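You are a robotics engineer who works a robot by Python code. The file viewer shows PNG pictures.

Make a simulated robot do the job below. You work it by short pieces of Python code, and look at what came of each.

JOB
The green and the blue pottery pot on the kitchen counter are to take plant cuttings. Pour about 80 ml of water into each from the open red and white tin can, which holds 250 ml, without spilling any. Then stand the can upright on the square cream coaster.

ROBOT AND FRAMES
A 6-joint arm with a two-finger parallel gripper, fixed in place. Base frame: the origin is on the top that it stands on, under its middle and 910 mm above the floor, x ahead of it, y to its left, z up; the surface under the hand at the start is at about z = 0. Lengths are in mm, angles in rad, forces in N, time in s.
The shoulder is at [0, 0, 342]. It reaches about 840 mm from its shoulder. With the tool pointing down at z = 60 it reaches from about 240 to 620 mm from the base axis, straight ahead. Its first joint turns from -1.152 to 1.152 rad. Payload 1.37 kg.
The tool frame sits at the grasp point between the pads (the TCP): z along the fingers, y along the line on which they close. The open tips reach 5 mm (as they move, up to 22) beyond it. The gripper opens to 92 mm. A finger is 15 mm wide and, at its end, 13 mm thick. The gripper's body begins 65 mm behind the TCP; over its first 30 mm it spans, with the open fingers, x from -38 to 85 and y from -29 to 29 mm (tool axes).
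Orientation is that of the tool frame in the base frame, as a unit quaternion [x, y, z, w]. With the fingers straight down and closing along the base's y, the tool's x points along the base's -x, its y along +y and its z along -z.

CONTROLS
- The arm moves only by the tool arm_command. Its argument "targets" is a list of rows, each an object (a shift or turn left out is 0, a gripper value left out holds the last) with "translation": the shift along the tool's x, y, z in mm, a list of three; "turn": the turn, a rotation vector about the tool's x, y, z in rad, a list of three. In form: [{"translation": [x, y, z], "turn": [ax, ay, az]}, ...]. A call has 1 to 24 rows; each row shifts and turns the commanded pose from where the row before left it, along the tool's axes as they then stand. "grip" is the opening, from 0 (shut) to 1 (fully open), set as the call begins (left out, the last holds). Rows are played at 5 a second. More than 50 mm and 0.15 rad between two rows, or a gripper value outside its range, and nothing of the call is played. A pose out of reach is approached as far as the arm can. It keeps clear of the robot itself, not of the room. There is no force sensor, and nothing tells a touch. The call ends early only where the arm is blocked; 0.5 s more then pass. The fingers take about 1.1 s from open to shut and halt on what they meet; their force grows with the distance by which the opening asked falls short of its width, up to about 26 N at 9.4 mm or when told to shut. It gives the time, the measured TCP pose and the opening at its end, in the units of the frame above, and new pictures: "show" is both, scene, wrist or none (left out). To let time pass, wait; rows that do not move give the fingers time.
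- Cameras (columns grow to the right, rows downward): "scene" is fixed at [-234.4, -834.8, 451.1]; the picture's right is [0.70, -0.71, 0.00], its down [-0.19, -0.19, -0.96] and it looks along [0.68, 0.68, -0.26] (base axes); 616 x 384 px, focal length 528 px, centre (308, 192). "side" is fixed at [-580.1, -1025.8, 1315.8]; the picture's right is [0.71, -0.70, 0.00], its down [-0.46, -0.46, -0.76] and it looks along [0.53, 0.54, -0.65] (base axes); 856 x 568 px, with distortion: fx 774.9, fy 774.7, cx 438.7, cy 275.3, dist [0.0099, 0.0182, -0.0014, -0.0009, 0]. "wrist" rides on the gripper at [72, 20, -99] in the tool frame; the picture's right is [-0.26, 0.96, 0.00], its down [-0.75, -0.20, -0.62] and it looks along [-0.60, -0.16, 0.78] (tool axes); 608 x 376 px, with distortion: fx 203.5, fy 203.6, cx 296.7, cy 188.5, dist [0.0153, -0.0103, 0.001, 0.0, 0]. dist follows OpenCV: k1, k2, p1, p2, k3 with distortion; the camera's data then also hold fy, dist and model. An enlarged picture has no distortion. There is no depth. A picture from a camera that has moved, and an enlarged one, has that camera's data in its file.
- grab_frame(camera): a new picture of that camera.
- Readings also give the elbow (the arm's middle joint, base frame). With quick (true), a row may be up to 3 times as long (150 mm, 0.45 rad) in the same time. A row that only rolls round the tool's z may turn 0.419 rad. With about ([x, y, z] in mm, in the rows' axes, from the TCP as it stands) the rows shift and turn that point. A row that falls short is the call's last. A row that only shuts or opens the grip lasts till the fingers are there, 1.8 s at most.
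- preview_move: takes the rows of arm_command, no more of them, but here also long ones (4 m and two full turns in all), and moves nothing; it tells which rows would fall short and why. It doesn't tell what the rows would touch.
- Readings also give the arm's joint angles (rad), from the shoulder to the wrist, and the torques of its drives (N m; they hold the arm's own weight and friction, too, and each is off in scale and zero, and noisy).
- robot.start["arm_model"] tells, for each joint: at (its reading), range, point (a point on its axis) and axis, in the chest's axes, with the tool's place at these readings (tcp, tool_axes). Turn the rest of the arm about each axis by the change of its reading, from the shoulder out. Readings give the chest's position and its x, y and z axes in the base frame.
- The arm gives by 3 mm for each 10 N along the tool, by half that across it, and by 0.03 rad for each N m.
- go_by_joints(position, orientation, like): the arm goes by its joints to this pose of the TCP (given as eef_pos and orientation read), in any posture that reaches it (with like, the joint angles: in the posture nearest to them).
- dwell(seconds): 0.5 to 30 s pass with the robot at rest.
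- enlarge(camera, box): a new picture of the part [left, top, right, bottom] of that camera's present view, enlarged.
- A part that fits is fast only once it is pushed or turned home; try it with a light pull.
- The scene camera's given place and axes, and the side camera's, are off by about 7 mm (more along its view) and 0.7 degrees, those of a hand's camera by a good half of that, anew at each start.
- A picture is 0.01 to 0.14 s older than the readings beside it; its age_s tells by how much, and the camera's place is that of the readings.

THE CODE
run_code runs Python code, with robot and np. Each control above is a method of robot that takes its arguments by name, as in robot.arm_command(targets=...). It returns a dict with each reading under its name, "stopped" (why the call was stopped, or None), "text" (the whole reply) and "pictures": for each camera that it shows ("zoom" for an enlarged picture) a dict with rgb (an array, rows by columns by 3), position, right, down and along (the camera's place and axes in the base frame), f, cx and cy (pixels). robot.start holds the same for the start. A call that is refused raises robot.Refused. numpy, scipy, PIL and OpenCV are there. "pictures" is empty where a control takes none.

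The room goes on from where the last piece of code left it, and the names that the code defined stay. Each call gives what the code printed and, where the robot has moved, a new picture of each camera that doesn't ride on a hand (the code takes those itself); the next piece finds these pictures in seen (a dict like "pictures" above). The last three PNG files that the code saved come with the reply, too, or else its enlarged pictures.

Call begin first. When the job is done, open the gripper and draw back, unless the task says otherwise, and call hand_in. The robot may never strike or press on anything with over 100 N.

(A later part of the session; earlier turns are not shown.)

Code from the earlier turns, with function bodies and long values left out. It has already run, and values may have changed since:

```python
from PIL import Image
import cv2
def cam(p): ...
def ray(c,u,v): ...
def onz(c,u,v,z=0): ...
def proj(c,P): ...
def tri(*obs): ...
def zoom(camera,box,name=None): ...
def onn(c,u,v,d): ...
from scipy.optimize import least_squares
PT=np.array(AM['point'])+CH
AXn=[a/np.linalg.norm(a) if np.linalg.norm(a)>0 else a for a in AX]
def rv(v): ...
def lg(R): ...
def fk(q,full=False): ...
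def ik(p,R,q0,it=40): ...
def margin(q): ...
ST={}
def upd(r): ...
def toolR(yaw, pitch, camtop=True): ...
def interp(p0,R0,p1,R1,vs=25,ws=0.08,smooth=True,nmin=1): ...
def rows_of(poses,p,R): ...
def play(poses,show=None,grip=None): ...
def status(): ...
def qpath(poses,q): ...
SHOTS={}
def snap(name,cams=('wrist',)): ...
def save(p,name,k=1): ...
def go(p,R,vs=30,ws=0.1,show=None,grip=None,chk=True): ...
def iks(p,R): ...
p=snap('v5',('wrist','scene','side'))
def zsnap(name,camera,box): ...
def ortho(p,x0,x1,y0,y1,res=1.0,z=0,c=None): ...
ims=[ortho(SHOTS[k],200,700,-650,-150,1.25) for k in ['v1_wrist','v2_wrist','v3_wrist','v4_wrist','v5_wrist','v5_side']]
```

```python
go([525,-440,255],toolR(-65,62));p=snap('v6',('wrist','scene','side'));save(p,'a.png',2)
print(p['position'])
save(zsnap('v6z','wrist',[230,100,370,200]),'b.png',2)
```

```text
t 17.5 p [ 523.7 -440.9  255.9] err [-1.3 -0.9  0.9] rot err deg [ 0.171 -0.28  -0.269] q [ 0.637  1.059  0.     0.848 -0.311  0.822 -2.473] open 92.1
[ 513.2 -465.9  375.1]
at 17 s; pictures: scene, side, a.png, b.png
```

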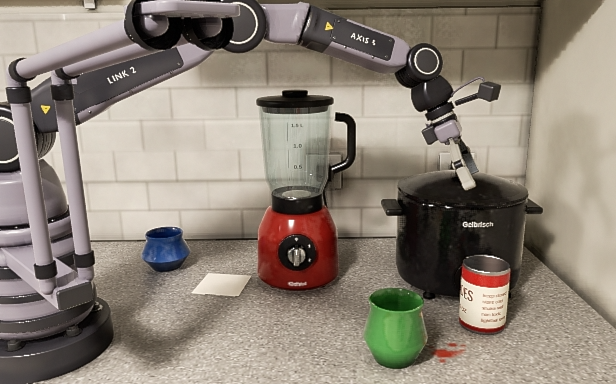

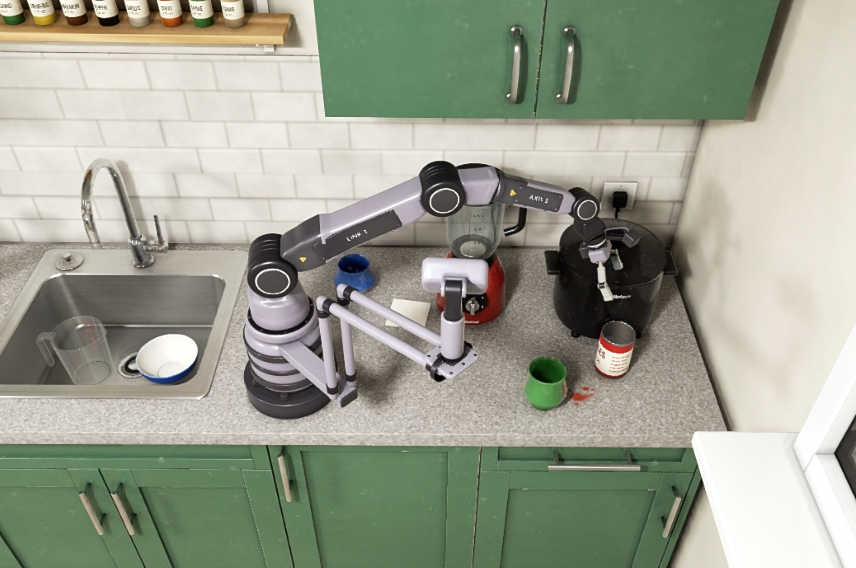

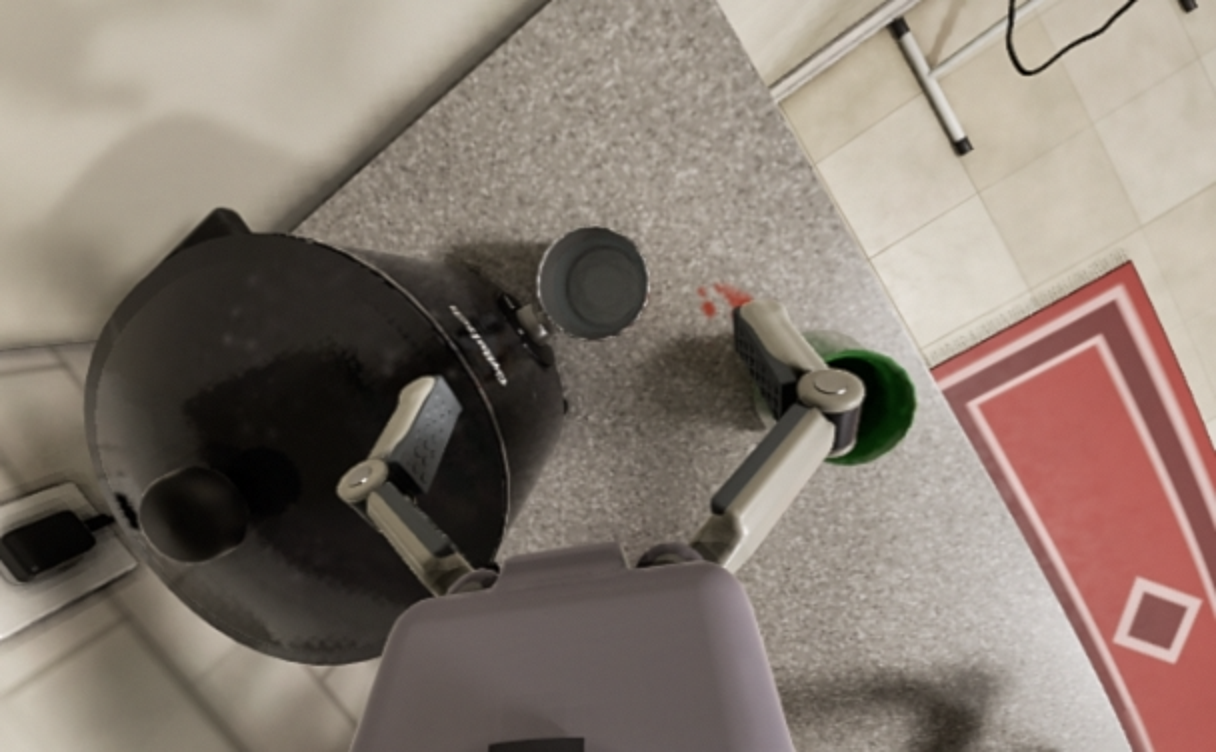

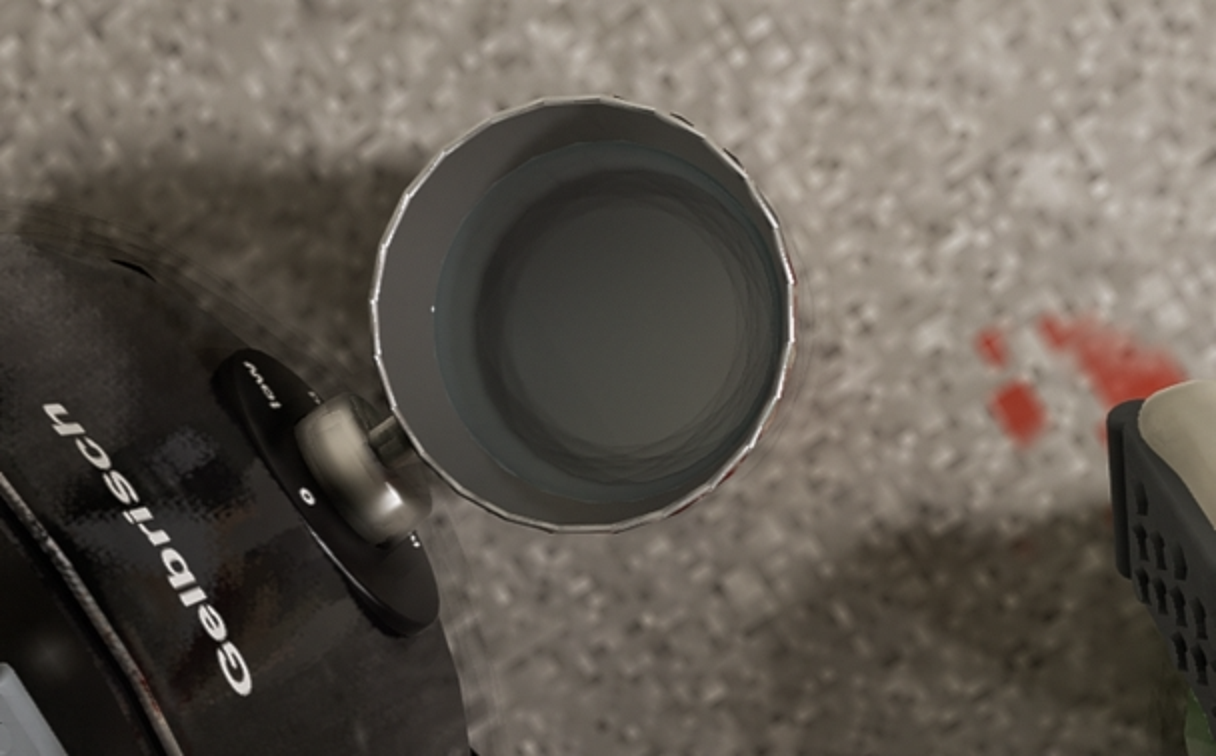

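```python
CAL={'wrist':np.zeros(6),'scene':np.zeros(6),'side':np.zeros(6)};ZC=[0.0]
W_R0=SHOTS['v0_wrist']['tR'].T@np.stack([SHOTS['v0_wrist'][k] for k in('right','down','along')],1)
def cc(p,kind=None,cal=None,extra=None):
    kind=kind or ('scene' if abs(p['position'][1]+834.8)<1 else 'side' if abs(p['position'][1]+1025.8)<1 else 'wrist')
    x=(cal or CAL)[kind]
    M=np.stack([p['right'],p['down'],p['along']],1)
    c={k:v for k,v in p.items() if k!='rgb'}
    c['position']=p['position']+M@x[:3];M=M@rv(x[3:]/1000)
    if extra is not None:
        c['position']=c['position']+extra[:3];M=rv(extra[3:]/1000)@M
    c['right'],c['down'],c['along']=M.T
    return c
def hp(im):
    g=cv2.cvtColor(im,cv2.COLOR_RGB2GRAY).astype(np.float32)
    g=np.log(g+10)
    return cv2.GaussianBlur(g,(0,0),1.2)-cv2.GaussianBlur(g,(0,0),5)
def cmask(im):
    f=cv2.GaussianBlur(im,(0,0),2).astype(float);v=f.mean(2)
    return (v>55)&(np.abs(f[...,0]-f[...,1])<22)&(np.abs(f[...,1]-f[...,2])<25)
X0,X1,Y0,Y1=100,800,-700,300
def matches(keys,pairs,S=22,hw=22,thr=0.55):
    C={k:cc(SHOTS[k]) for k in keys}
    O={k:ortho(SHOTS[k],X0,X1,Y0,Y1,1.0,ZC[0],C[k]) for k in keys}
    H={k:hp(O[k]) for k in keys};Mk={k:cmask(O[k]) for k in keys}
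    out=[]
    for a,b in pairs:
        n0=len(out)
        for i in range(hw+S,Y1-Y0-hw-S,30):
            for j in range(hw+S,X1-X0-hw-S,30):
                x,y=X0+j,Y1-i;nn=(x+y)*.7071
                if nn<-90 or nn>450 or (x-y)*.7071>890: continue
                if Mk[a][i-hw:i+hw+1,j-hw:j+hw+1].mean()<.99 or Mk[b][i-hw:i+hw+1,j-hw:j+hw+1].mean()<.99: continue
                t=H[a][i-hw:i+hw+1,j-hw:j+hw+1];w=H[b][i-hw-S:i+hw+S+1,j-hw-S:j+hw+S+1]
                m=cv2.matchTemplate(w,t,cv2.TM_CCOEFF_NORMED);_,mx,_,(u,v)=cv2.minMaxLoc(m)
                if mx<thr or not(0<u<2*S and 0<v<2*S): continue
                m2=m.copy();m2[max(0,v-4):v+5,max(0,u-4):u+5]=0
                if m2.max()>0.7*mx: continue
                du=.5*(m[v,u-1]-m[v,u+1])/(m[v,u-1]-2*mx+m[v,u+1]);dv=.5*(m[v-1,u]-m[v+1,u])/(m[v-1,u]-2*mx+m[v+1,u])
                out.append((a,b,proj(C[a],[x,y,ZC[0]])[0],proj(C[b],[x+u+du-S,y-(v+dv-S),ZC[0]])[0]))
        if len(out)>n0: print(a,b,len(out)-n0,end='; ')
    return out
wk=['v%d_wrist'%i for i in range(7)];keys=wk+['v1_side','v1_scene']
import itertools,time
t0=time.time()
MT=matches(keys,[(a,b) for a,b in itertools.combinations(keys,2)])
print(len(MT),time.time()-t0)
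```

```text
v0_wrist v1_wrist 72; v0_wrist v2_wrist 42; v0_wrist v3_wrist 81; v0_wrist v4_wrist 61; v0_wrist v5_wrist 47; v0_wrist v6_wrist 58; v0_wrist v1_scene 77; v1_wrist v2_wrist 53; v1_wrist v3_wrist 65; v1_wrist v4_wrist 45; v1_wrist v5_wrist 49; v1_wrist v6_wrist 52; v1_wrist v1_scene 64; v2_wrist v3_wrist 42; v2_wrist v4_wrist 24; v2_wrist v5_wrist 37; v2_wrist v6_wrist 36; v2_wrist v1_scene 25; v3_wrist v4_wrist 81; v3_wrist v5_wrist 70; v3_wrist v6_wrist 84; v3_wrist v1_scene 114; v4_wrist v5_wrist 38; v4_wrist v6_wrist 52; v4_wrist v1_scene 53; v5_wrist v6_wrist 95; v5_wrist v1_side 35; v5_wrist v1_scene 64; v6_wrist v1_side 32; v6_wrist v1_scene 79; 1727 14.173502683639526
at 17 s; pictures: none, as the robot has not moved
```

```python
def rays(c,uv):
    uv=np.asarray(uv,float).reshape(-1,2);fx=c['f'];fy=c.get('fy',fx)
    if c.get('dist') is not None:
        K=np.array([[fx,0,c['cx']],[0,fy,c['cy']],[0,0,1]])
        xy=cv2.undistortPoints(uv[:,None],K,np.array(c['dist'],float))[:,0]
    else: xy=(uv-[c['cx'],c['cy']])/[fx,fy]
    return c['along']+xy[:,:1]*c['right']+xy[:,1:]*c['down']
def onzs(c,uv,z):
    d=rays(c,uv);return c['position']+d*((z-c['position'][2])/d[:,2:])
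EX={}
def ba(MT,keys,manual=()):
    wk=[k for k in keys if k.endswith('wrist')]
    G={}
    for a,b,ua,ub in MT: G.setdefault((a,b),[]).append(np.r_[ua,ub])
    G={k:np.array(v) for k,v in G.items()}
    def unp(x):
        cal={'wrist':x[:6],'scene':x[6:12],'side':x[12:18]}
        ex={k:x[19+6*i:25+6*i] for i,k in enumerate(wk)}
        return cal,x[18],ex
    def f(x):
        cal,z,ex=unp(x)
        C={k:cc(SHOTS[k],k.split('_')[-1],cal,ex.get(k)) for k in keys}
        res=[((onzs(C[a],m[:,:2],z)-onzs(C[b],m[:,2:],z))[:,:2]/0.6).ravel() for (a,b),m in G.items()]
        for ob in manual:
            P,_=tri(*[(C[k],u,v) for k,u,v in ob])
            for k,u,v in ob: res.append((proj(C[k],P)[0]-[u,v])/0.7)
        res+= [x[:6]/[4,4,4,7,7,7],x[6:12]/[7,7,12,12,12,12],x[12:18]/[7,7,12,12,12,12],[z/3]]
        res+=[e/[.4,.4,.4,1.2,1.2,1.2] for e in ex.values()]
        return np.concatenate(res)
    x0=np.r_[CAL['wrist'],CAL['scene'],CAL['side'],ZC[0],np.zeros(6*len(wk))]
    so=least_squares(f,x0,loss='soft_l1',f_scale=2.,diff_step=None,max_nfev=30)
    cal,z,ex=unp(so.x);CAL.update(cal);ZC[0]=z;EX.update(ex)
    sd=np.sqrt(np.diag(np.linalg.inv(so.jac.T@so.jac)))
    print(cal,z,'\nsd',sd[:19],'\nmed res',np.median(np.abs(so.fun))*0.6)
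    for k,e in ex.items(): print(k,e)
ba(MT,keys)
```

```text
{'wrist': array([ 2.194,  0.845, -5.131,  3.213,  7.114,  3.656]), 'scene': array([ 1.897, -2.994,  0.946,  4.931, -5.955, 12.103]), 'side': array([-0.426,  7.471, -5.332, -6.139,  7.129, -4.797])} 0.3880740514606576 
sd [0.307 0.587 0.876 0.508 0.959 1.381 1.281 0.994 1.362 0.169 1.511 0.42
 3.453 3.496 3.963 1.837 2.086 1.714 1.189] 
med res 0.07490350608827612
v0_wrist [ 0.512 -0.421  0.02   1.523 -0.193  0.03 ]
v1_wrist [-0.306  0.308  0.439  0.232 -0.308  1.045]
v2_wrist [ 0.152 -0.239  0.853 -0.299 -0.341  0.164]
v3_wrist [-1.77   0.501 -1.38   0.935 -0.398 -1.523]
v4_wrist [ 0.719 -0.047  0.14   0.052 -0.282  0.373]
v5_wrist [ 0.173  0.058 -0.585 -1.239 -0.63  -0.45 ]
v6_wrist [-0.278 -0.108  0.034  0.297 -1.588  1.061]
at 17 s; pictures: none, as the robot has not moved
```

```python
def C_(k):
    kk=k.replace('z_','_')
    return cc(SHOTS[k],k.split('_')[-1],None,EX.get(kk))
def circ(c,r,z,n=200):
    a=np.linspace(0,2*np.pi,n);return np.stack([c[0]+r*np.cos(a),c[1]+r*np.sin(a),np.full(n,z)],1)
def fitcirc(obs,x0):
    def f(x):
        out=[]
        for k,uv in obs:
            P=onzs(C_(k),uv,x[3]);out.append(np.linalg.norm(P[:,:2]-x[:2],axis=1)-x[2])
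        return np.concatenate(out)
    so=least_squares(f,x0,loss='soft_l1');return so.x,np.std(so.fun)
def over(k,curves,name=None,sc=2,crop=None):
    im=np.array(Image.fromarray(SHOTS[k]['rgb']).resize((SHOTS[k]['rgb'].shape[1]*sc,SHOTS[k]['rgb'].shape[0]*sc),Image.BICUBIC))
    c=C_(k)
    for P in curves:
        P=np.atleast_2d(P);P=P[(P-c['position'])@c['along']>0.35*np.linalg.norm(P-c['position'],axis=1)]
        if len(P)==0: continue
        for u,v in (proj(c,P)+0.5)*sc-0.5: cv2.circle(im,(int(round(u)),int(round(v))),1,(255,255,0),-1)
    if crop: im=im[crop[1]:crop[3],crop[0]:crop[2]]
    if name: save(im,name)
    return im
r5=np.array([(371,355),(376,300),(400,243),(434,198),(482,162),(540,141),(660,150),(722,182),(765,227),(797,281),(817,342),(820,403),(808,461),(781,515),(712,578),(645,597),(582,600),(522,585),(472,562),(430,518),(399,470),(378,418)])/2-.25
r6=np.array([(372,300),(381,248),(403,198),(440,154),(490,119),(545,100),(600,99),(655,111),(705,138),(747,177),(777,226),(792,281),(792,342),(779,397),(755,447),(718,484),(670,514),(612,528),(555,529),(497,513),(447,482),(410,440),(377,357)])/2-.25
r4=np.array([(244,30),(247,70),(268,118),(310,155),(358,169),(400,152),(414,110),(404,60),(375,10)])/2-.25
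x,e=fitcirc([('v5z_wrist',r5),('v6z_wrist',r6),('v4_wrist',r4)],[535,-465,37,110]);print(x,e)
zsnap('c1z','scene',[430,240,540,340]);zsnap('c1z','side',[570,310,670,385])
cv=[circ(x,x[2],x[3],60),circ(x,x[2],ZC[0],60)]
over('c1z_scene',cv,'a.png');over('c1z_side',cv,'b.png',1);over('v5z_wrist',cv,'c.png')
```

```text
[ 543.789 -466.959   36.451  111.617] 0.40901065951552995
at 17 s; pictures: a.png, b.png, c.png
```

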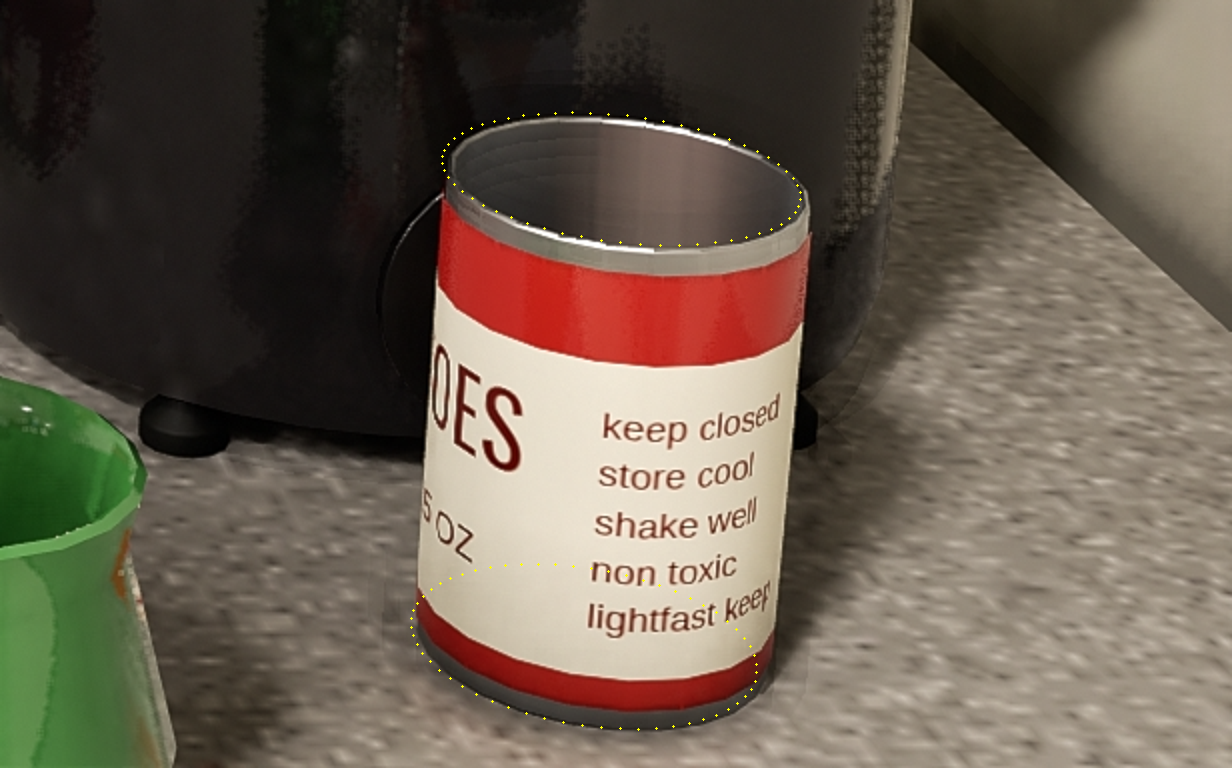

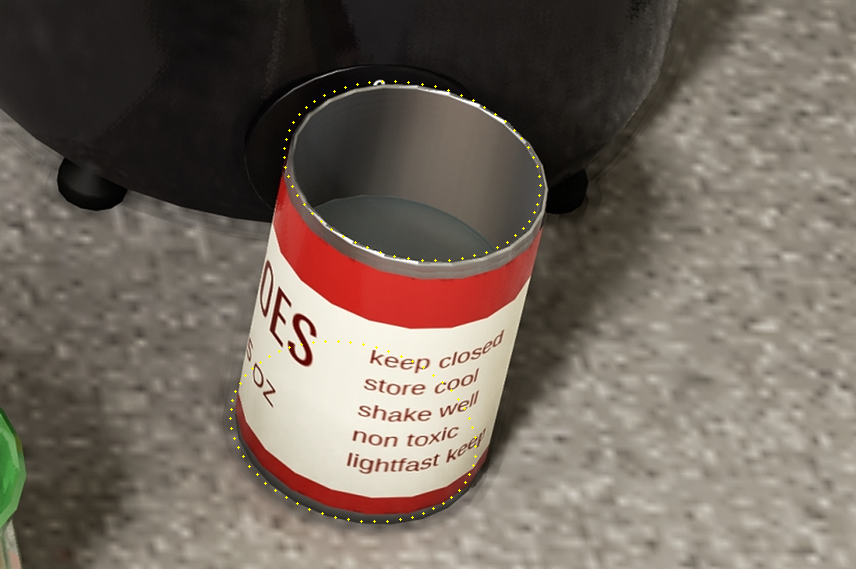

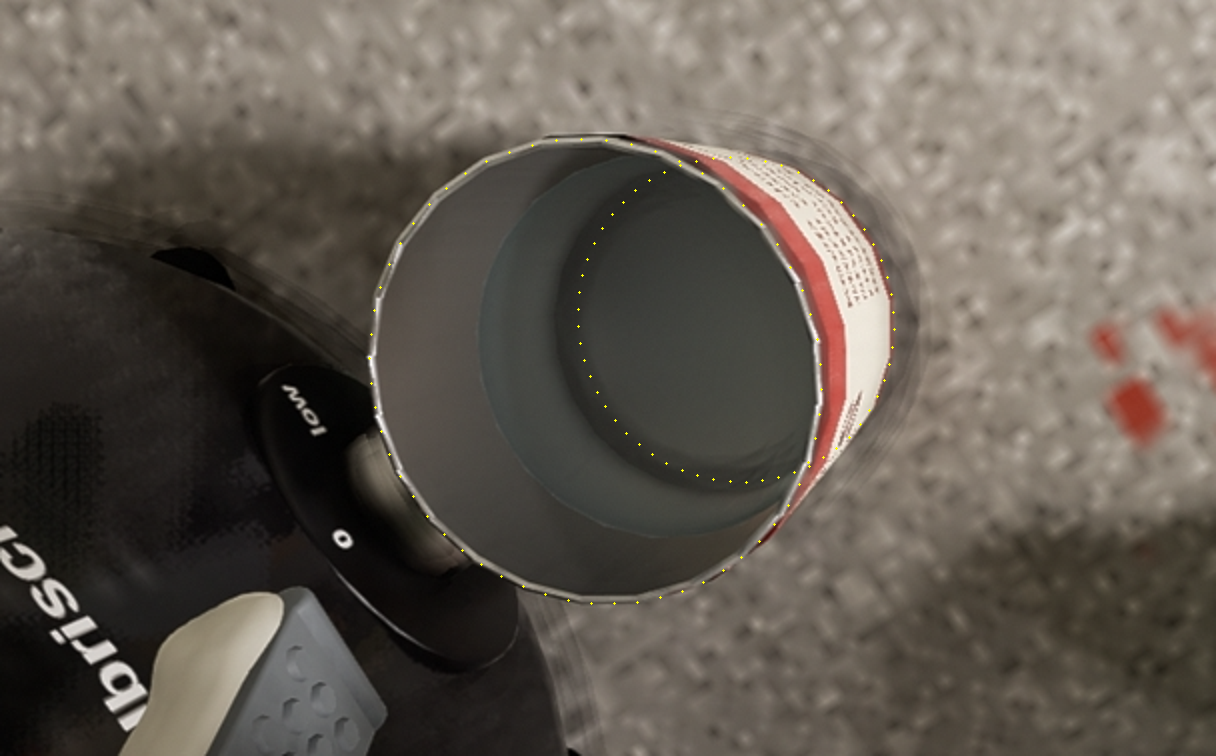

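```python
_cc=cc
def cc(p,kind=None,cal=None,extra=None):
    c=_cc(p,kind,cal,extra);c['cx']-=0.5;c['cy']-=0.5;return c
ba(MT,keys)
x,e=fitcirc([('v5z_wrist',r5),('v6z_wrist',r6),('v4_wrist',r4)],[535,-465,37,110]);print(x,e);CAN=x
w5=np.array([(479,330),(490,265),(520,215),(570,175),(625,156),(490,410),(520,465),(575,512),(660,538),(720,531),(760,517)])/2-.25
w6=np.array([(434,310),(448,245),(490,188),(550,150),(615,140),(690,160),(745,205),(445,390),(490,458),(555,493),(615,502),(680,490),(730,452)])/2-.25
print('water free',fitcirc([('v5z_wrist',w5),('v6z_wrist',w6)],[543,-467,36,62]))
for k,w in (('v5z_wrist',w5),('v6z_wrist',w6)):
    so=least_squares(lambda y: np.linalg.norm(onzs(C_(k),w,y[1])[:,:2]-x[:2],axis=1)-y[0],[36,62]);print(k,so.x,so.fun.std())
g2=np.array([(448,275),(470,232),(520,215),(570,235),(594,290),(578,330),(530,350),(478,333)])/2-.25
g3=np.array([(547,155),(565,95),(628,61),(690,90),(709,150),(685,212),(625,243),(568,215)])/2-.25
g4=np.array([(619,235),(640,185),(695,165),(738,185),(752,225),(733,272),(680,297),(635,278)])/2-.25
GP,e=fitcirc([('v2_wrist',g2),('v3_wrist',g3),('v4_wrist',g4)],[358,-416,40,100]);print('green',GP,e)
print('0 mark',tri((C_('v5z_wrist'),171,270),(C_('v6z_wrist'),153.5,248.5),(C_('c1z_side'),379,84),(C_('v4_wrist'),139.5,78)))
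print('lid knob',tri((C_('v5_wrist'),25,303),(C_('v6_wrist'),96,257),(C_('v1_wrist'),507,272),(C_('v1_side'),616,235)))
l6=np.array([(85,410),(110,310),(170,250),(300,235),(380,275),(440,340),(492,420),(508,500),(300,663),(200,620),(110,510)])/2
l5=np.array([(130,287),(220,312),(290,365),(360,440),(50,298),(250,725),(150,703)])/2
l1=np.array([(1060,378),(940,412),(860,455),(822,510),(850,555),(910,565),(1050,530),(1147,430)])/2
CK,e=fitcirc([('v6_wrist',l6),('v5_wrist',l5),('v1_wrist',l1)],[680,-330,130,170]);print('cooker',CK,e)
over('v6z_wrist',[circ(x,x[2],x[3],60),circ(x,35.9,63,60),circ(x,35.9,1,60)],'a.png')
over('v1_scene',[circ(CK,CK[2],CK[3],100),circ(CK,CK[2],15,100),circ(GP,GP[2],GP[3],40)],'b.png')
```

```text
{'wrist': array([ 1.405, -0.195, -4.149,  4.663,  6.875,  3.228]), 'scene': array([ 2.04 , -2.574,  0.369,  5.347, -7.101, 12.03 ]), 'side': array([ 1.268,  6.356, -6.872, -6.582,  5.297, -5.196])} -0.5119182591643336 
sd [0.299 0.585 0.86  0.509 0.884 1.302 1.216 0.985 1.332 0.168 1.417 0.395
 3.43  3.474 3.919 1.826 2.061 1.67  1.179] 
med res 0.05677456443004303
v0_wrist [ 0.292 -0.311 -0.372  0.505 -0.168 -0.486]
v1_wrist [-0.339  0.175  0.511 -0.014  0.177  0.636]
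v2_wrist [ 0.272 -0.266  1.096 -0.592  0.126 -0.3  ]
v3_wrist [-1.488  0.559 -0.905  0.257  1.139 -1.141]
v4_wrist [ 0.474 -0.067  0.187 -0.272 -0.146  0.15 ]
v5_wrist [ 0.22   0.038 -0.492 -0.52   0.501 -0.047]
v6_wrist [-0.133 -0.039  0.109  0.92  -0.284  1.525]
[ 544.752 -467.43    36.627  109.476] 0.3614614135068127
water free (array([ 544.666, -467.413,   35.492,   65.359]), np.float64(0.21114898157782508))
v5z_wrist [35.559 65.021] 0.20350510016516213
v6z_wrist [35.607 64.292] 0.2186744002771331
green [ 359.368 -420.502   39.935   95.295] 0.7227894966841377
0 mark (array([ 595.255, -423.291,   80.705]), [0.1, 0.1, 0.2, 0.2])
lid knob (array([ 683.485, -337.71 ,  236.322]), [1.3, 0.7, 1.6, 3.4])
cooker [ 682.992 -335.819  125.396  190.686] 2.016104710985385
at 17 s; pictures: a.png, b.png
```

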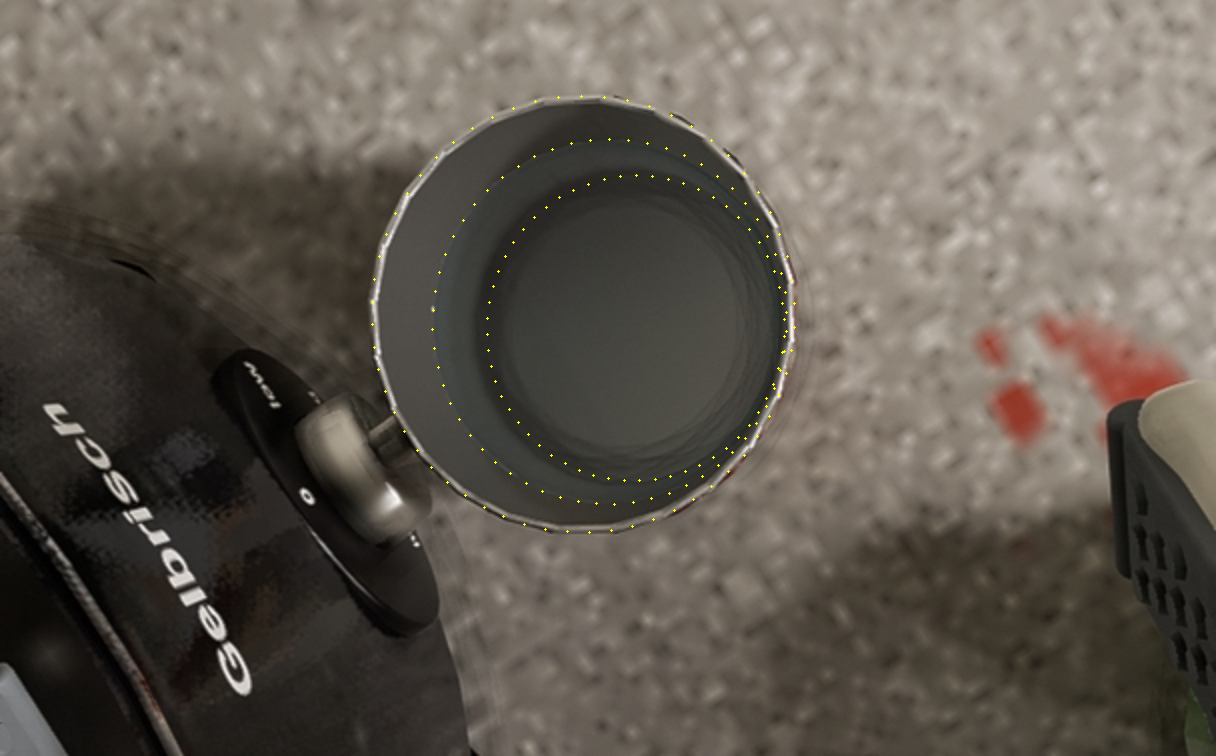

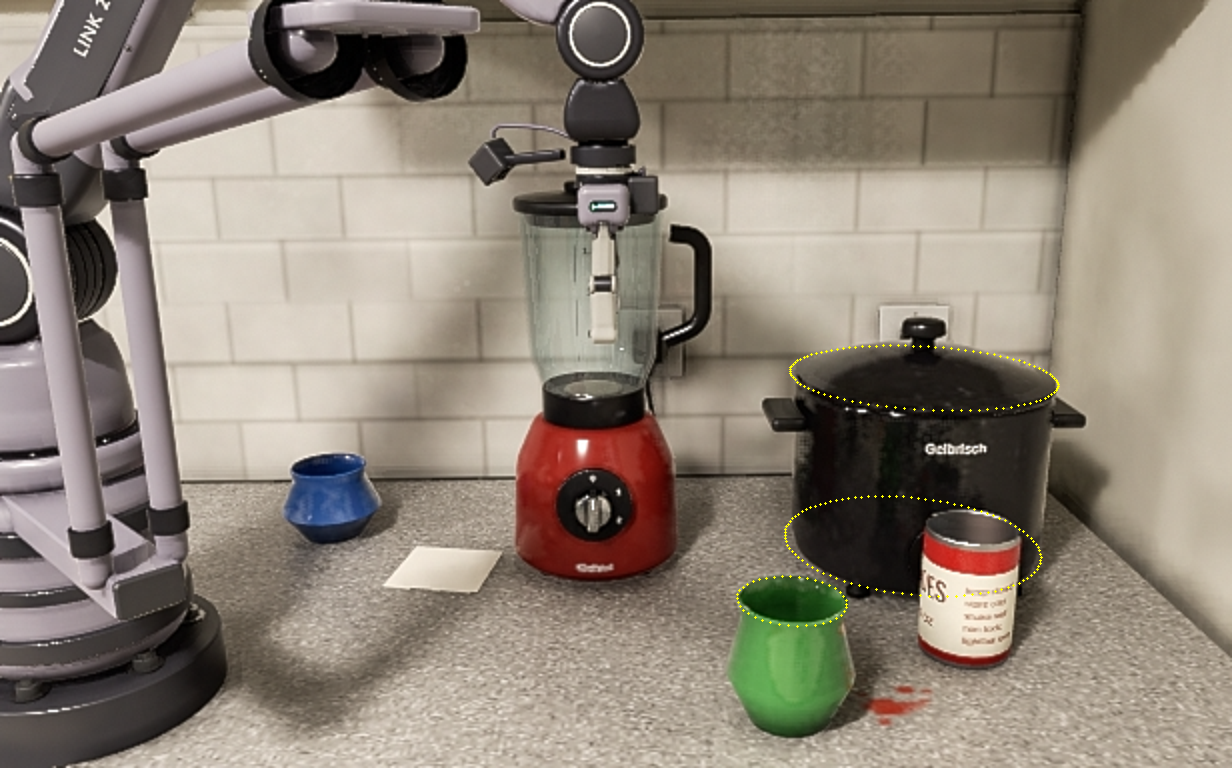

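```python
sc=C_('v1_scene');sd=C_('v1_side')
def nt(P): return np.array([(P[0]+P[1])*.7071,(P[0]-P[1])*.7071,P[2]])
for n,c,pts in [('side back edge',sd,[(10,243),(400,247),(668,249)]),('scene back',sc,[(100,240),(220,239),(370,237),(525,235)]),('side front',sd,[(10,432),(690,434)])]:
    for u,v in pts: print(n,nt(onz(c,u,v,ZC[0])))
print('cab/wall',nt(onn(sc,400,8,495)),nt(onn(sc,535,6,495)))
print('tile top in side',nt(onn(sd,300,55,495)))
for d in (150,180,210,240,270): print(d,nt(onn(sd,325,116,d)),nt(onn(sd,745,120,d)))
w0=C_('v0_wrist');w3=C_('v3_wrist')
for u,v in [(361.5,3.5),(397,50),(355,95),(319.5,59)]: print('coaster',onz(w0,u,v,1))
for u,v in [(481.5,154),(537,150),(509,192),(462,194.5)]: print('coaster',onz(w3,u,v,1))
print('blender lid',tri((sc,295,97),(sd,482,183)))
print('blender knob',tri((sc,297,257),(w0,288,133),(C_('v1_wrist'),420,38),(w3,441,197)))
zsnap('b1z','scene',[110,215,220,285]);zsnap('b1z','side',[300,235,410,310])
save(SHOTS['b1z_scene'],'a.png',2);save(SHOTS['b1z_side'],'b.png')
# knob of the cooker on the plane z=55
for k,pts in (('v6z_wrist',[(345,395),(298,425),(385,540),(428,510),(372,435),(400,420),(385,465)]),('v5z_wrist',[(375,432),(350,450),(440,572),(468,566)])):
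    for u,v in pts:
        P=onz(C_(k),u/2,v/2,55);print(k,P,np.linalg.norm(P[:2]-CAN[:2]),np.degrees(np.arctan2(*(P[:2]-CAN[:2])[::-1])))
save(SHOTS['v1_wrist']['rgb'][160:260,320:440],'c.png',8)
```

```text
side back edge [ 485.417 -827.327   -0.512]
side back edge [483.304 217.88   -0.512]
side back edge [483.216 941.686  -0.512]
scene back [ 492.807 -101.029   -0.512]
scene back [489.075 201.164  -0.512]
scene back [489.879 576.492  -0.512]
scene back [490.224 963.752  -0.512]
side front [-139.711 -566.335   -0.512]
side front [-133.878  851.655   -0.512]
cab/wall [495.    635.031 541.535] [495.    937.472 541.7  ]
tile top in side [495.      6.717 541.556]
150 [150.    105.283 583.352] [150.    894.758 581.534]
180 [180.    100.39  566.391] [180.    908.156 564.53 ]
210 [210.     95.498 549.43 ] [210.    921.554 547.527]
240 [240.     90.605 532.468] [240.    934.952 530.524]
270 [270.     85.713 515.507] [270.    948.351 513.52 ]
coaster [267.848  -5.39    1.   ]
coaster [345.633  50.384   1.   ]
coaster [400.869 -26.844   1.   ]
coaster [323.302 -82.935   1.   ]
coaster [321.221 -83.6     1.   ]
coaster [267.041  -5.565   1.   ]
coaster [344.336  51.531   1.   ]
coaster [396.276 -26.081   1.   ]
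blender lid (array([ 461.707, -114.694,  369.565]), [5.9, 5.9])
blender knob (array([ 401.567, -165.049,   82.762]), [3.4, 6.2, 3.0, 4.7])
v6z_wrist [ 597.708 -442.514   55.   ] 58.52501721728742 25.19799199548575
v6z_wrist [ 606.816 -434.24    55.   ] 70.38135972854778 28.137308561504074
v6z_wrist [ 584.002 -413.772   55.   ] 66.48144703445818 53.81519466113549
v6z_wrist [ 575.85  -422.089   55.   ] 54.980923977442224 55.555254006795955
v6z_wrist [ 590.547 -435.367   55.   ] 55.903596452698864 34.998113101405615
v6z_wrist [ 585.099 -439.69    55.   ] 48.96361068565402 34.51083778894383
v6z_wrist [ 586.701 -429.66    55.   ] 56.44720221407793 41.99944743093975
v5z_wrist [ 601.771 -438.714   55.   ] 63.841471512069624 26.731022306538943
v5z_wrist [ 606.513 -434.03    55.   ] 70.21421801860915 28.40463615882027
v5z_wrist [ 585.336 -412.898   55.   ] 67.97730302473407 53.34272373102064
v5z_wrist [ 579.719 -415.399   55.   ] 62.68986075507151 56.09755875670826
at 17 s; pictures: a.png, b.png, c.png
```

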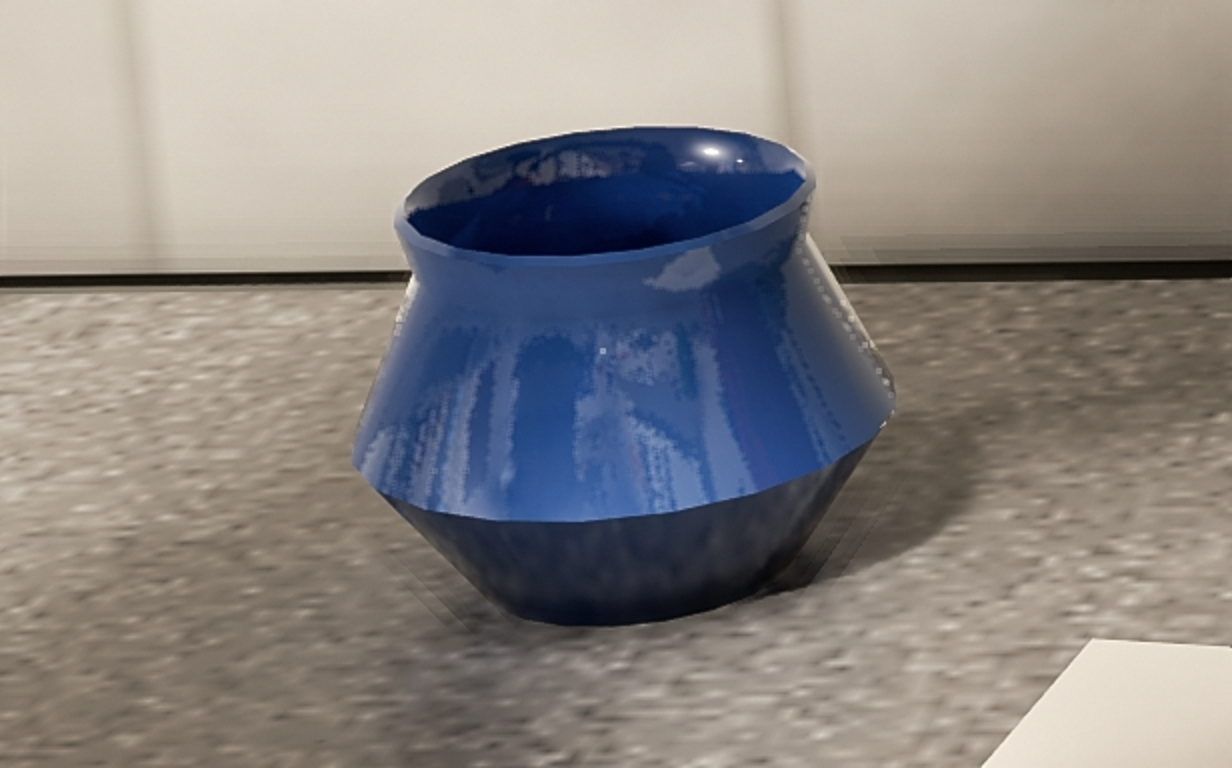

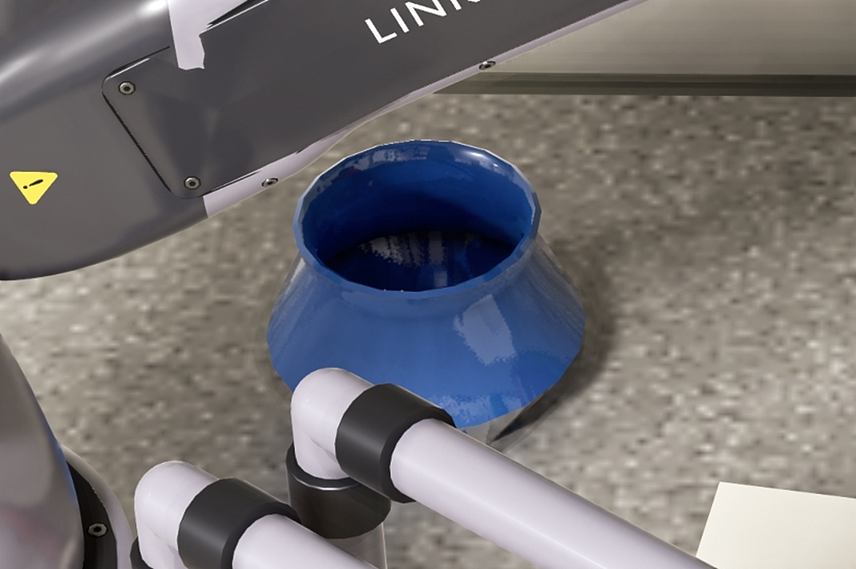

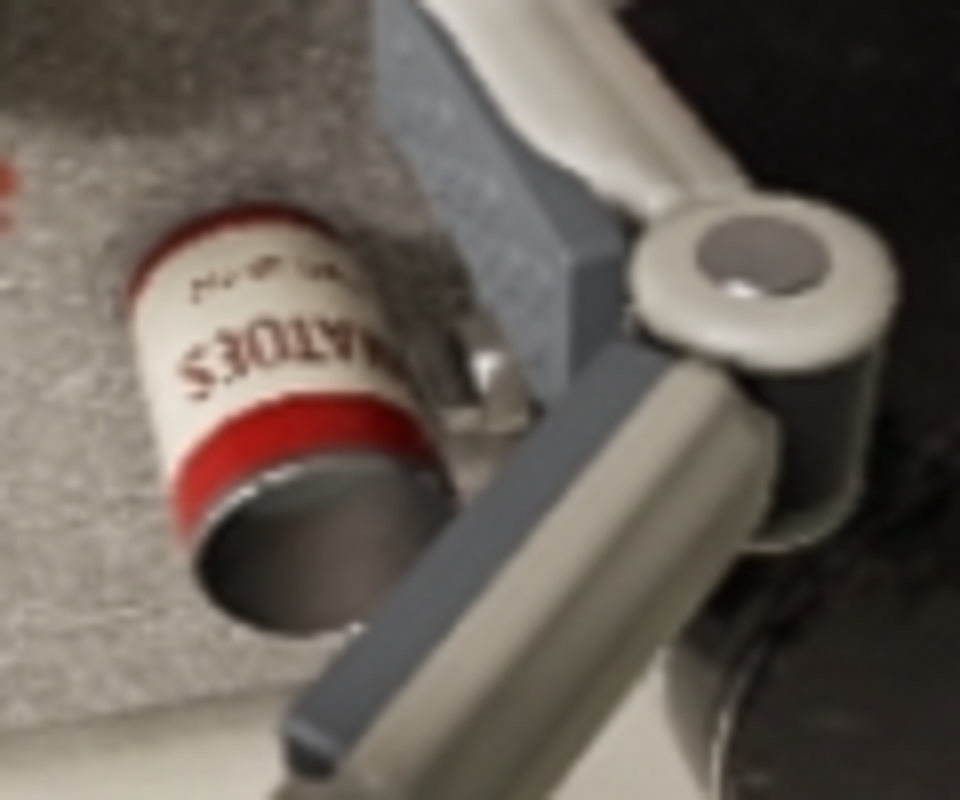

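```python
bs=np.array([(395,220),(415,185),(480,152),(560,133),(660,126),(750,135),(800,155),(816,185)])/2-.25
bd=np.array([(293,225),(303,190),(345,157),(415,139),(485,148),(525,175),(541,212),(525,255)])
b0=np.array([(468,5),(469,20),(476,31),(489,35),(505,29),(519,15),(528,1)])
b3=np.array([(1132,468),(1150,478),(1180,472),(1210,455),(1145,445),(1185,426)])/2-.25
BP,e=fitcirc([('b1z_scene',bs),('b1z_side',bd),('v0_wrist',b0),('v3_wrist',b3)],[322,172,40,70]);print('blue',BP,e)
ls=np.array([(256,101),(270,106),(295,107),(320,105),(334,101)]);ld=np.array([(482,164),(500,170),(510,184),(503,198),(483,204),(468,202)])
l0=np.array([(400,257),(440,266),(468,283),(477,303),(462,323),(425,337)])
BL,e=fitcirc([('v1_scene',ls),('v0_side',ld),('v0_wrist',l0)],[470,-100,70,360]);print('blender',BL,e)
cv=[circ(BP,BP[2],BP[3],50),circ(BP,52,30,50),circ(BL,BL[2],BL[3],60),circ(BL,88,15,60),circ(BL,80,110,60),circ(GP,GP[2],GP[3],40),circ(GP,47,42,40)]
over('v1_scene',cv,'a.png');over('v0_wrist',cv,'b.png');over('v3_wrist',cv,'c.png')
```

```text
blue [305.248 148.714  40.308  78.042] 1.3748342585053552
blender [469.382 -95.013  78.617 357.375] 7.115800078482807
at 17 s; pictures: a.png, b.png, c.png
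```

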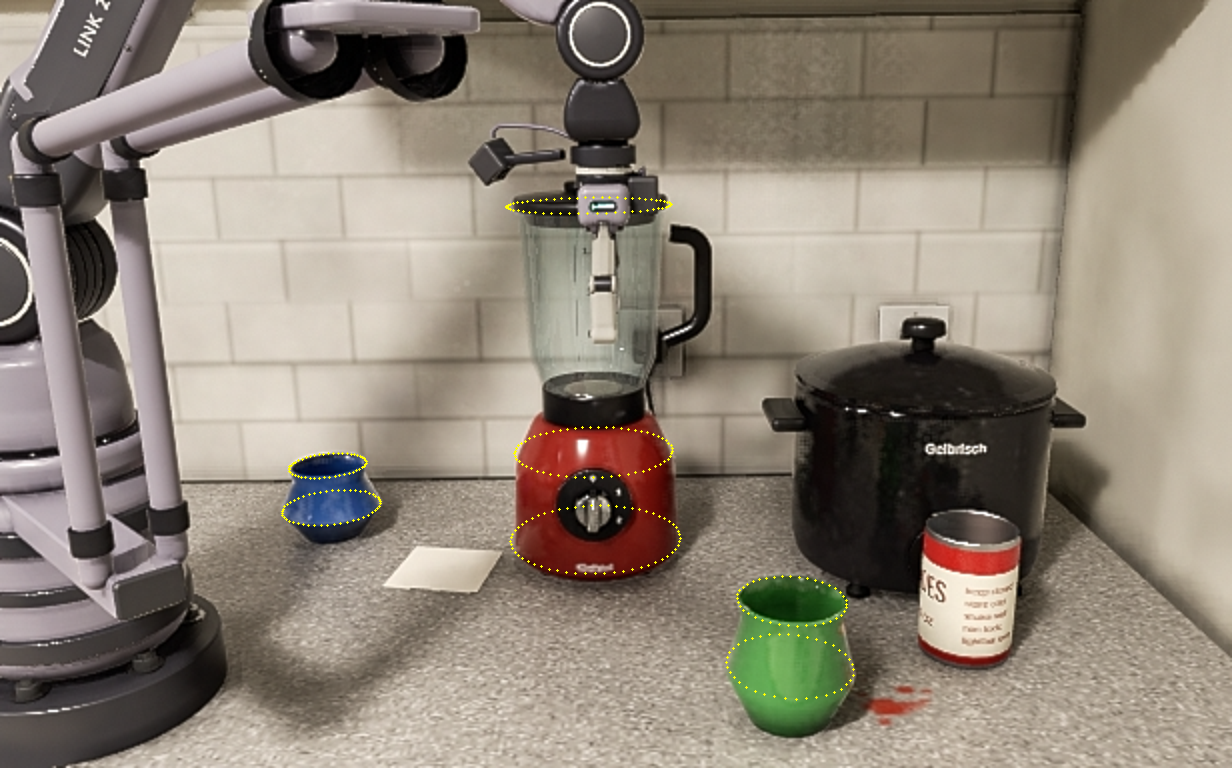

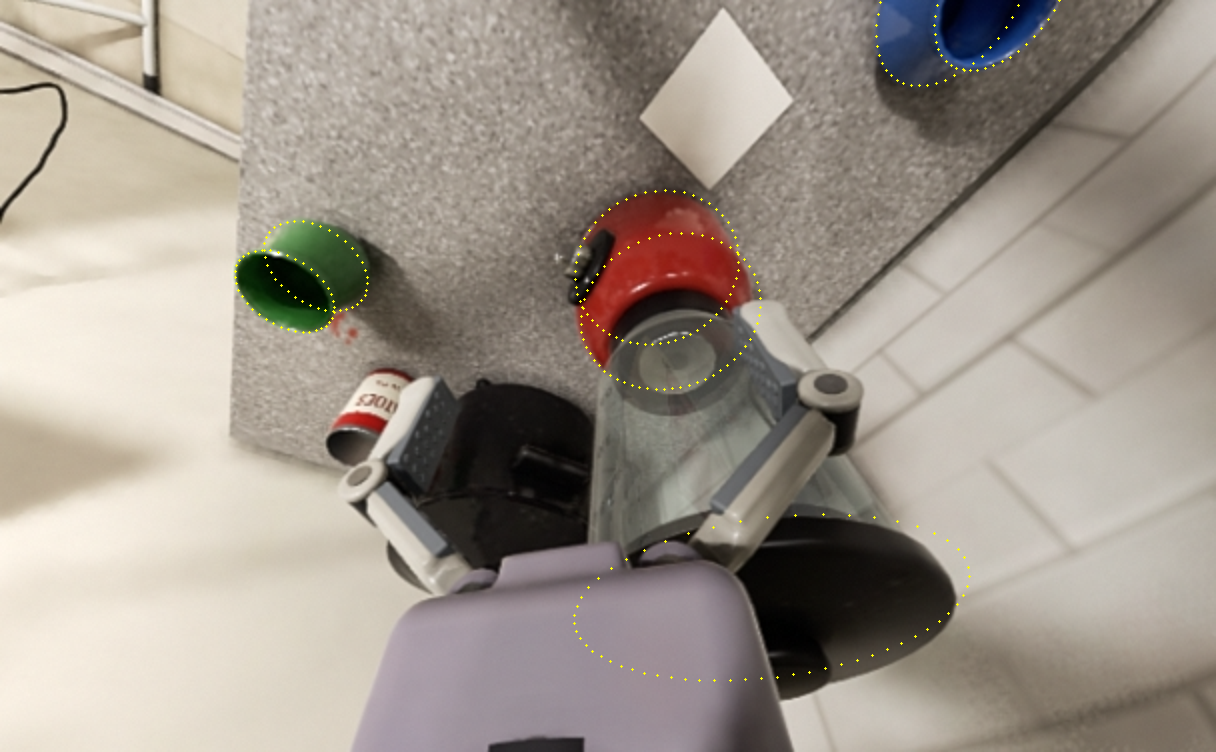

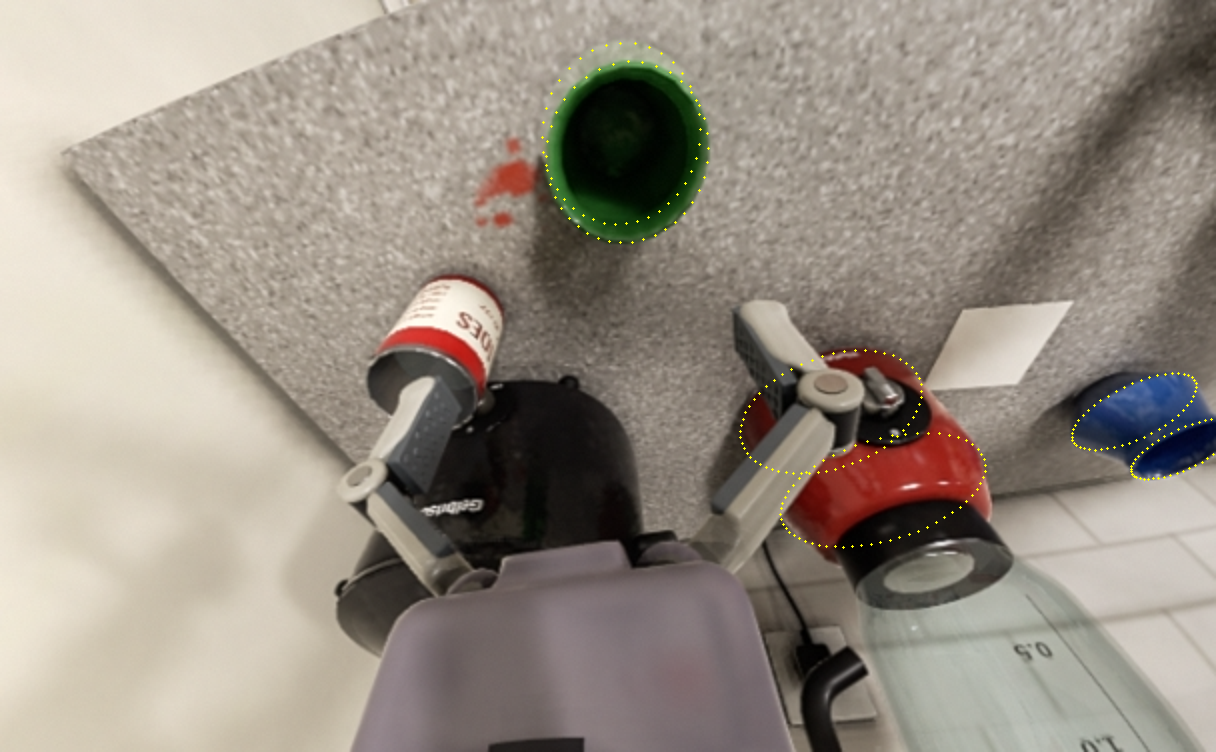

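```python
BL=np.array([470,-97,86,380.]);COA=np.array([333.3,-16.2])
SH=PT[1];EL=PT[3];F1=PT[4];WC=PT[5]
LS=[]  # link index, point, radius, name
for u in (.45,.6,.75,.9): LS.append((1,SH+(EL-SH)*u,48,'upper'))
for a in (-22,0,22): LS.append((1,EL+a*AXn[3],52,'elbow'))
LS+=[(3,(EL+F1)/2+np.array([0,0,10]),44,'fore'),(3,F1,42,'fore')]
for u in (.2,.4,.6,.8): LS.append((4,F1+(WC-F1)*u,38,'fore'))
for a in (-14,14): LS.append((4,WC+a*AXn[5],38,'wrist'))
LS.append((5,WC+np.array([0,0,-50]),35,'wrist2'))
def toolsph(w):
    o=[((0,0,-118),30,'flange'),((0,15,-84),24,'body'),((0,-15,-84),24,'body'),((-24,0,-88),19,'body'),((82,22,-110),26,'cam'),((45,10,-118),15,'cam')]
    for sg in (1,-1):
        o+=[((0,sg*(w/2+6),6),9,'tip'),((0,sg*(w/2+7),-8),10,'fing'),((0,sg*(w/2+8),-24),11,'fing'),((0,sg*(w/4+13),-45),10,'link')]
    return o
def dcyl(P,c,r,z0,z1):
    a=np.linalg.norm(P[:,:2]-np.array(c[:2]),axis=1)-r;b=np.maximum(z0-P[:,2],P[:,2]-z1)
    return np.where((a>0)&(b>0),np.hypot(a,b),np.maximum(a,b))
def dbox(N,lo,hi):
    d=np.maximum(np.array(lo)-N,N-np.array(hi));return np.linalg.norm(np.maximum(d,0),axis=1)+np.minimum(d.max(1),0)
def env(P):
    N=np.stack([(P[:,0]+P[:,1])*.7071,(P[:,0]-P[:,1])*.7071,P[:,2]],1)
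    return {'cab':dbox(N,[215,88,535],[600,1000,1400]),'wall':485-N[:,0],'counter':P[:,2]+.5,
     'blender':np.minimum.reduce([dcyl(P,BL,86,0,150),dcyl(P,BL,80,150,380),np.linalg.norm(P-[403,-163,83],axis=1)-26,dbox(N,[235,440,200],[295,540,345])]),
     'cooker':np.minimum.reduce([dcyl(P,CK,124,0,215),dcyl(P,CK,25,0,250),dbox(N,[195,560,150],[295,890,180]),dcyl(P,(590,-429),19,35,75)]),
     'green':np.minimum(dcyl(P,GP,40.5,0,96),dcyl(P,GP,48,0,62)),'blue':np.minimum(dcyl(P,BP,41,0,79),dcyl(P,BP,53,0,52)),
     'base':np.minimum(dcyl(P,(0,0),120,0,55),dcyl(P,(0,0),95,0,400)),'mast':np.minimum(dbox(P,[-70,-240,120],[40,-80,470]),dbox(P,[-80,-560,400],[80,-180,720]))}
GR={'phi':30.,'h':48.}
def can_in_tool():
    R0=toolR(0,GR['phi']);return R0.T   # columns: heading, left, up in tool axes
def canpts():
    A=GR.get('A',can_in_tool());c=GR.get('c',A@np.array([0,0,GR['h']]))
    a=np.arange(24)*np.pi/12
    return np.vstack([c+(A@np.stack([37*np.cos(a),37*np.sin(a),np.full(24,-d)])).T for d in np.linspace(0,110,12)])
def clear(q,held=False,w=None,skip=()):
    w=w or (74 if held else 92)
    p,R,Ts=fk(q,True)
    P=[Ts[i][0]@x+Ts[i][1] for i,x,r,n in LS];rr=[r for i,x,r,n in LS];nm=[n for i,x,r,n in LS]
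    for x,r,n in toolsph(w): P.append(p+R@np.array(x,float));rr.append(r);nm.append(n)
    P=np.array(P);rr=np.array(rr,float)
    if held:
        cp=p+canpts()@R.T;P=np.vstack([P,cp]);rr=np.r_[rr,np.zeros(len(cp))];nm+=['can']*len(cp)
    E=env(P)
    if not held and CANPOS[0] is not None: E['can']=dcyl(P,CANPOS[0],37,0,110)
    out={}
    for k,d in E.items():
        if k in skip: continue
        d=d-rr
        if k=='base': d[:4]=999
        i=d.argmin();out[k]=(round(float(d[i]),1),nm[i])
    return out
CANPOS=[CAN[:2].copy()]
def pourpose(pot,yaw,psi,th,d,hl):
    # psi: pouring direction from the heading (deg, + left); lip d mm before the pot's middle, hl above its rim
    A=GR.get('A',can_in_tool());c=GR.get('c',A@np.array([0,0,GR['h']]))
    a=np.radians(yaw+psi);u=np.array([np.cos(a),np.sin(a),0]);ax=np.cross([0,0,1],u)
    R=rv(ax*np.radians(th))@rv([0,0,np.radians(yaw)])@A.T
    lip_t=c+A@np.array([36.5*np.cos(np.radians(psi)),36.5*np.sin(np.radians(psi)),0])
    L=np.array([pot[0],pot[1],pot[3]+hl])-d*u
    return L-R@lip_t,R
def evalpour(pot,name,yaw,psi,thmax):
    res=[];
    p,R=pourpose(pot,yaw,psi,0,10,130)
    sol=[q for q in iks(p,R) if q[5]>0]
    if not sol: return None
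    q=sol[0];mg=9;cl={};qs=[]
    for th in np.linspace(0,thmax,10):
        p,R=pourpose(pot,yaw,psi,th,10,np.interp(th,[0,50,75],[130,50,35]))
        q,e=ik(p,R,q)
        if e>1e-3: return None
        mg=min(mg,margin(q));qs.append(q)
        for k,v in clear(q,True,skip=(name,)).items():
            if k not in cl or v[0]<cl[k][0]: cl[k]=v
    return mg,cl,np.array(qs)
for phi in (20,30):
  GR['phi']=phi
  for yaw in (60,75,90,105):
    for psi in (-90,-60,60,90):
        o=evalpour(BP,'blue',yaw,psi,76)
        if o and o[0]>0: print(phi,yaw,psi,round(o[0],2),{k:v for k,v in o[1].items() if v[0]<60},'min|j6|',np.abs(o[2][:,5]).min().round(2))
```

```text
20 60 90 0.07 {'cab': (-18.9, 'elbow'), 'counter': (58.0, 'can'), 'blender': (1.9, 'elbow')} min|j6| 1.37
20 75 90 0.25 {'cab': (-26.1, 'elbow'), 'counter': (58.0, 'can'), 'blender': (6.8, 'fore')} min|j6| 1.25
20 90 -90 0.12 {'cab': (-20.0, 'elbow'), 'counter': (58.0, 'can'), 'blender': (2.6, 'fore')} min|j6| 1.18
20 90 -60 0.16 {'cab': (-40.8, 'elbow'), 'counter': (58.0, 'can'), 'blender': (26.3, 'wrist')} min|j6| 0.91
20 90 60 0.05 {'cab': (-40.0, 'elbow'), 'counter': (58.0, 'can'), 'blender': (-0.5, 'wrist')} min|j6| 1.0
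20 90 90 0.4 {'cab': (-24.6, 'elbow'), 'wall': (47.3, 'can'), 'counter': (58.0, 'can'), 'blender': (2.7, 'fore')} min|j6| 1.22
20 105 -90 0.29 {'cab': (-26.3, 'elbow'), 'counter': (58.0, 'can'), 'blender': (0.2, 'fore')} min|j6| 1.17
20 105 -60 0.34 {'cab': (-38.2, 'elbow'), 'counter': (58.0, 'can'), 'blender': (11.2, 'wrist')} min|j6| 0.99
20 105 60 0.19 {'cab': (-42.7, 'elbow'), 'counter': (58.0, 'can'), 'blender': (-32.2, 'wrist')} min|j6| 0.95
20 105 90 0.52 {'cab': (-16.7, 'elbow'), 'wall': (32.7, 'can'), 'counter': (58.0, 'can'), 'blender': (-13.5, 'wrist')} min|j6| 1.26
30 75 90 0.16 {'cab': (-48.5, 'elbow'), 'counter': (58.0, 'can'), 'blender': (15.8, 'elbow')} min|j6| 1.06
30 90 -90 0.08 {'cab': (-50.9, 'elbow'), 'counter': (58.0, 'can'), 'blender': (10.4, 'fore')} min|j6| 1.03
30 90 -60 0.11 {'cab': (-57.2, 'elbow'), 'counter': (58.0, 'can'), 'blender': (26.6, 'wrist')} min|j6| 0.82
30 90 90 0.29 {'cab': (-52.9, 'elbow'), 'wall': (47.3, 'can'), 'counter': (58.0, 'can'), 'blender': (12.3, 'wrist')} min|j6| 1.05
30 105 -90 0.24 {'cab': (-48.5, 'elbow'), 'counter': (58.0, 'can'), 'blender': (7.9, 'wrist')} min|j6| 1.02
30 105 -60 0.29 {'cab': (-57.3, 'elbow'), 'counter': (58.0, 'can'), 'blender': (22.8, 'wrist')} min|j6| 0.9
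30 105 60 0.1 {'cab': (-56.8, 'elbow'), 'counter': (58.0, 'can'), 'blender': (-18.8, 'wrist')} min|j6| 0.85
30 105 90 0.43 {'cab': (-44.1, 'elbow'), 'wall': (32.7, 'can'), 'counter': (58.0, 'can'), 'blender': (0.8, 'wrist')} min|j6| 1.09
at 17 s; pictures: none, as the robot has not moved
```

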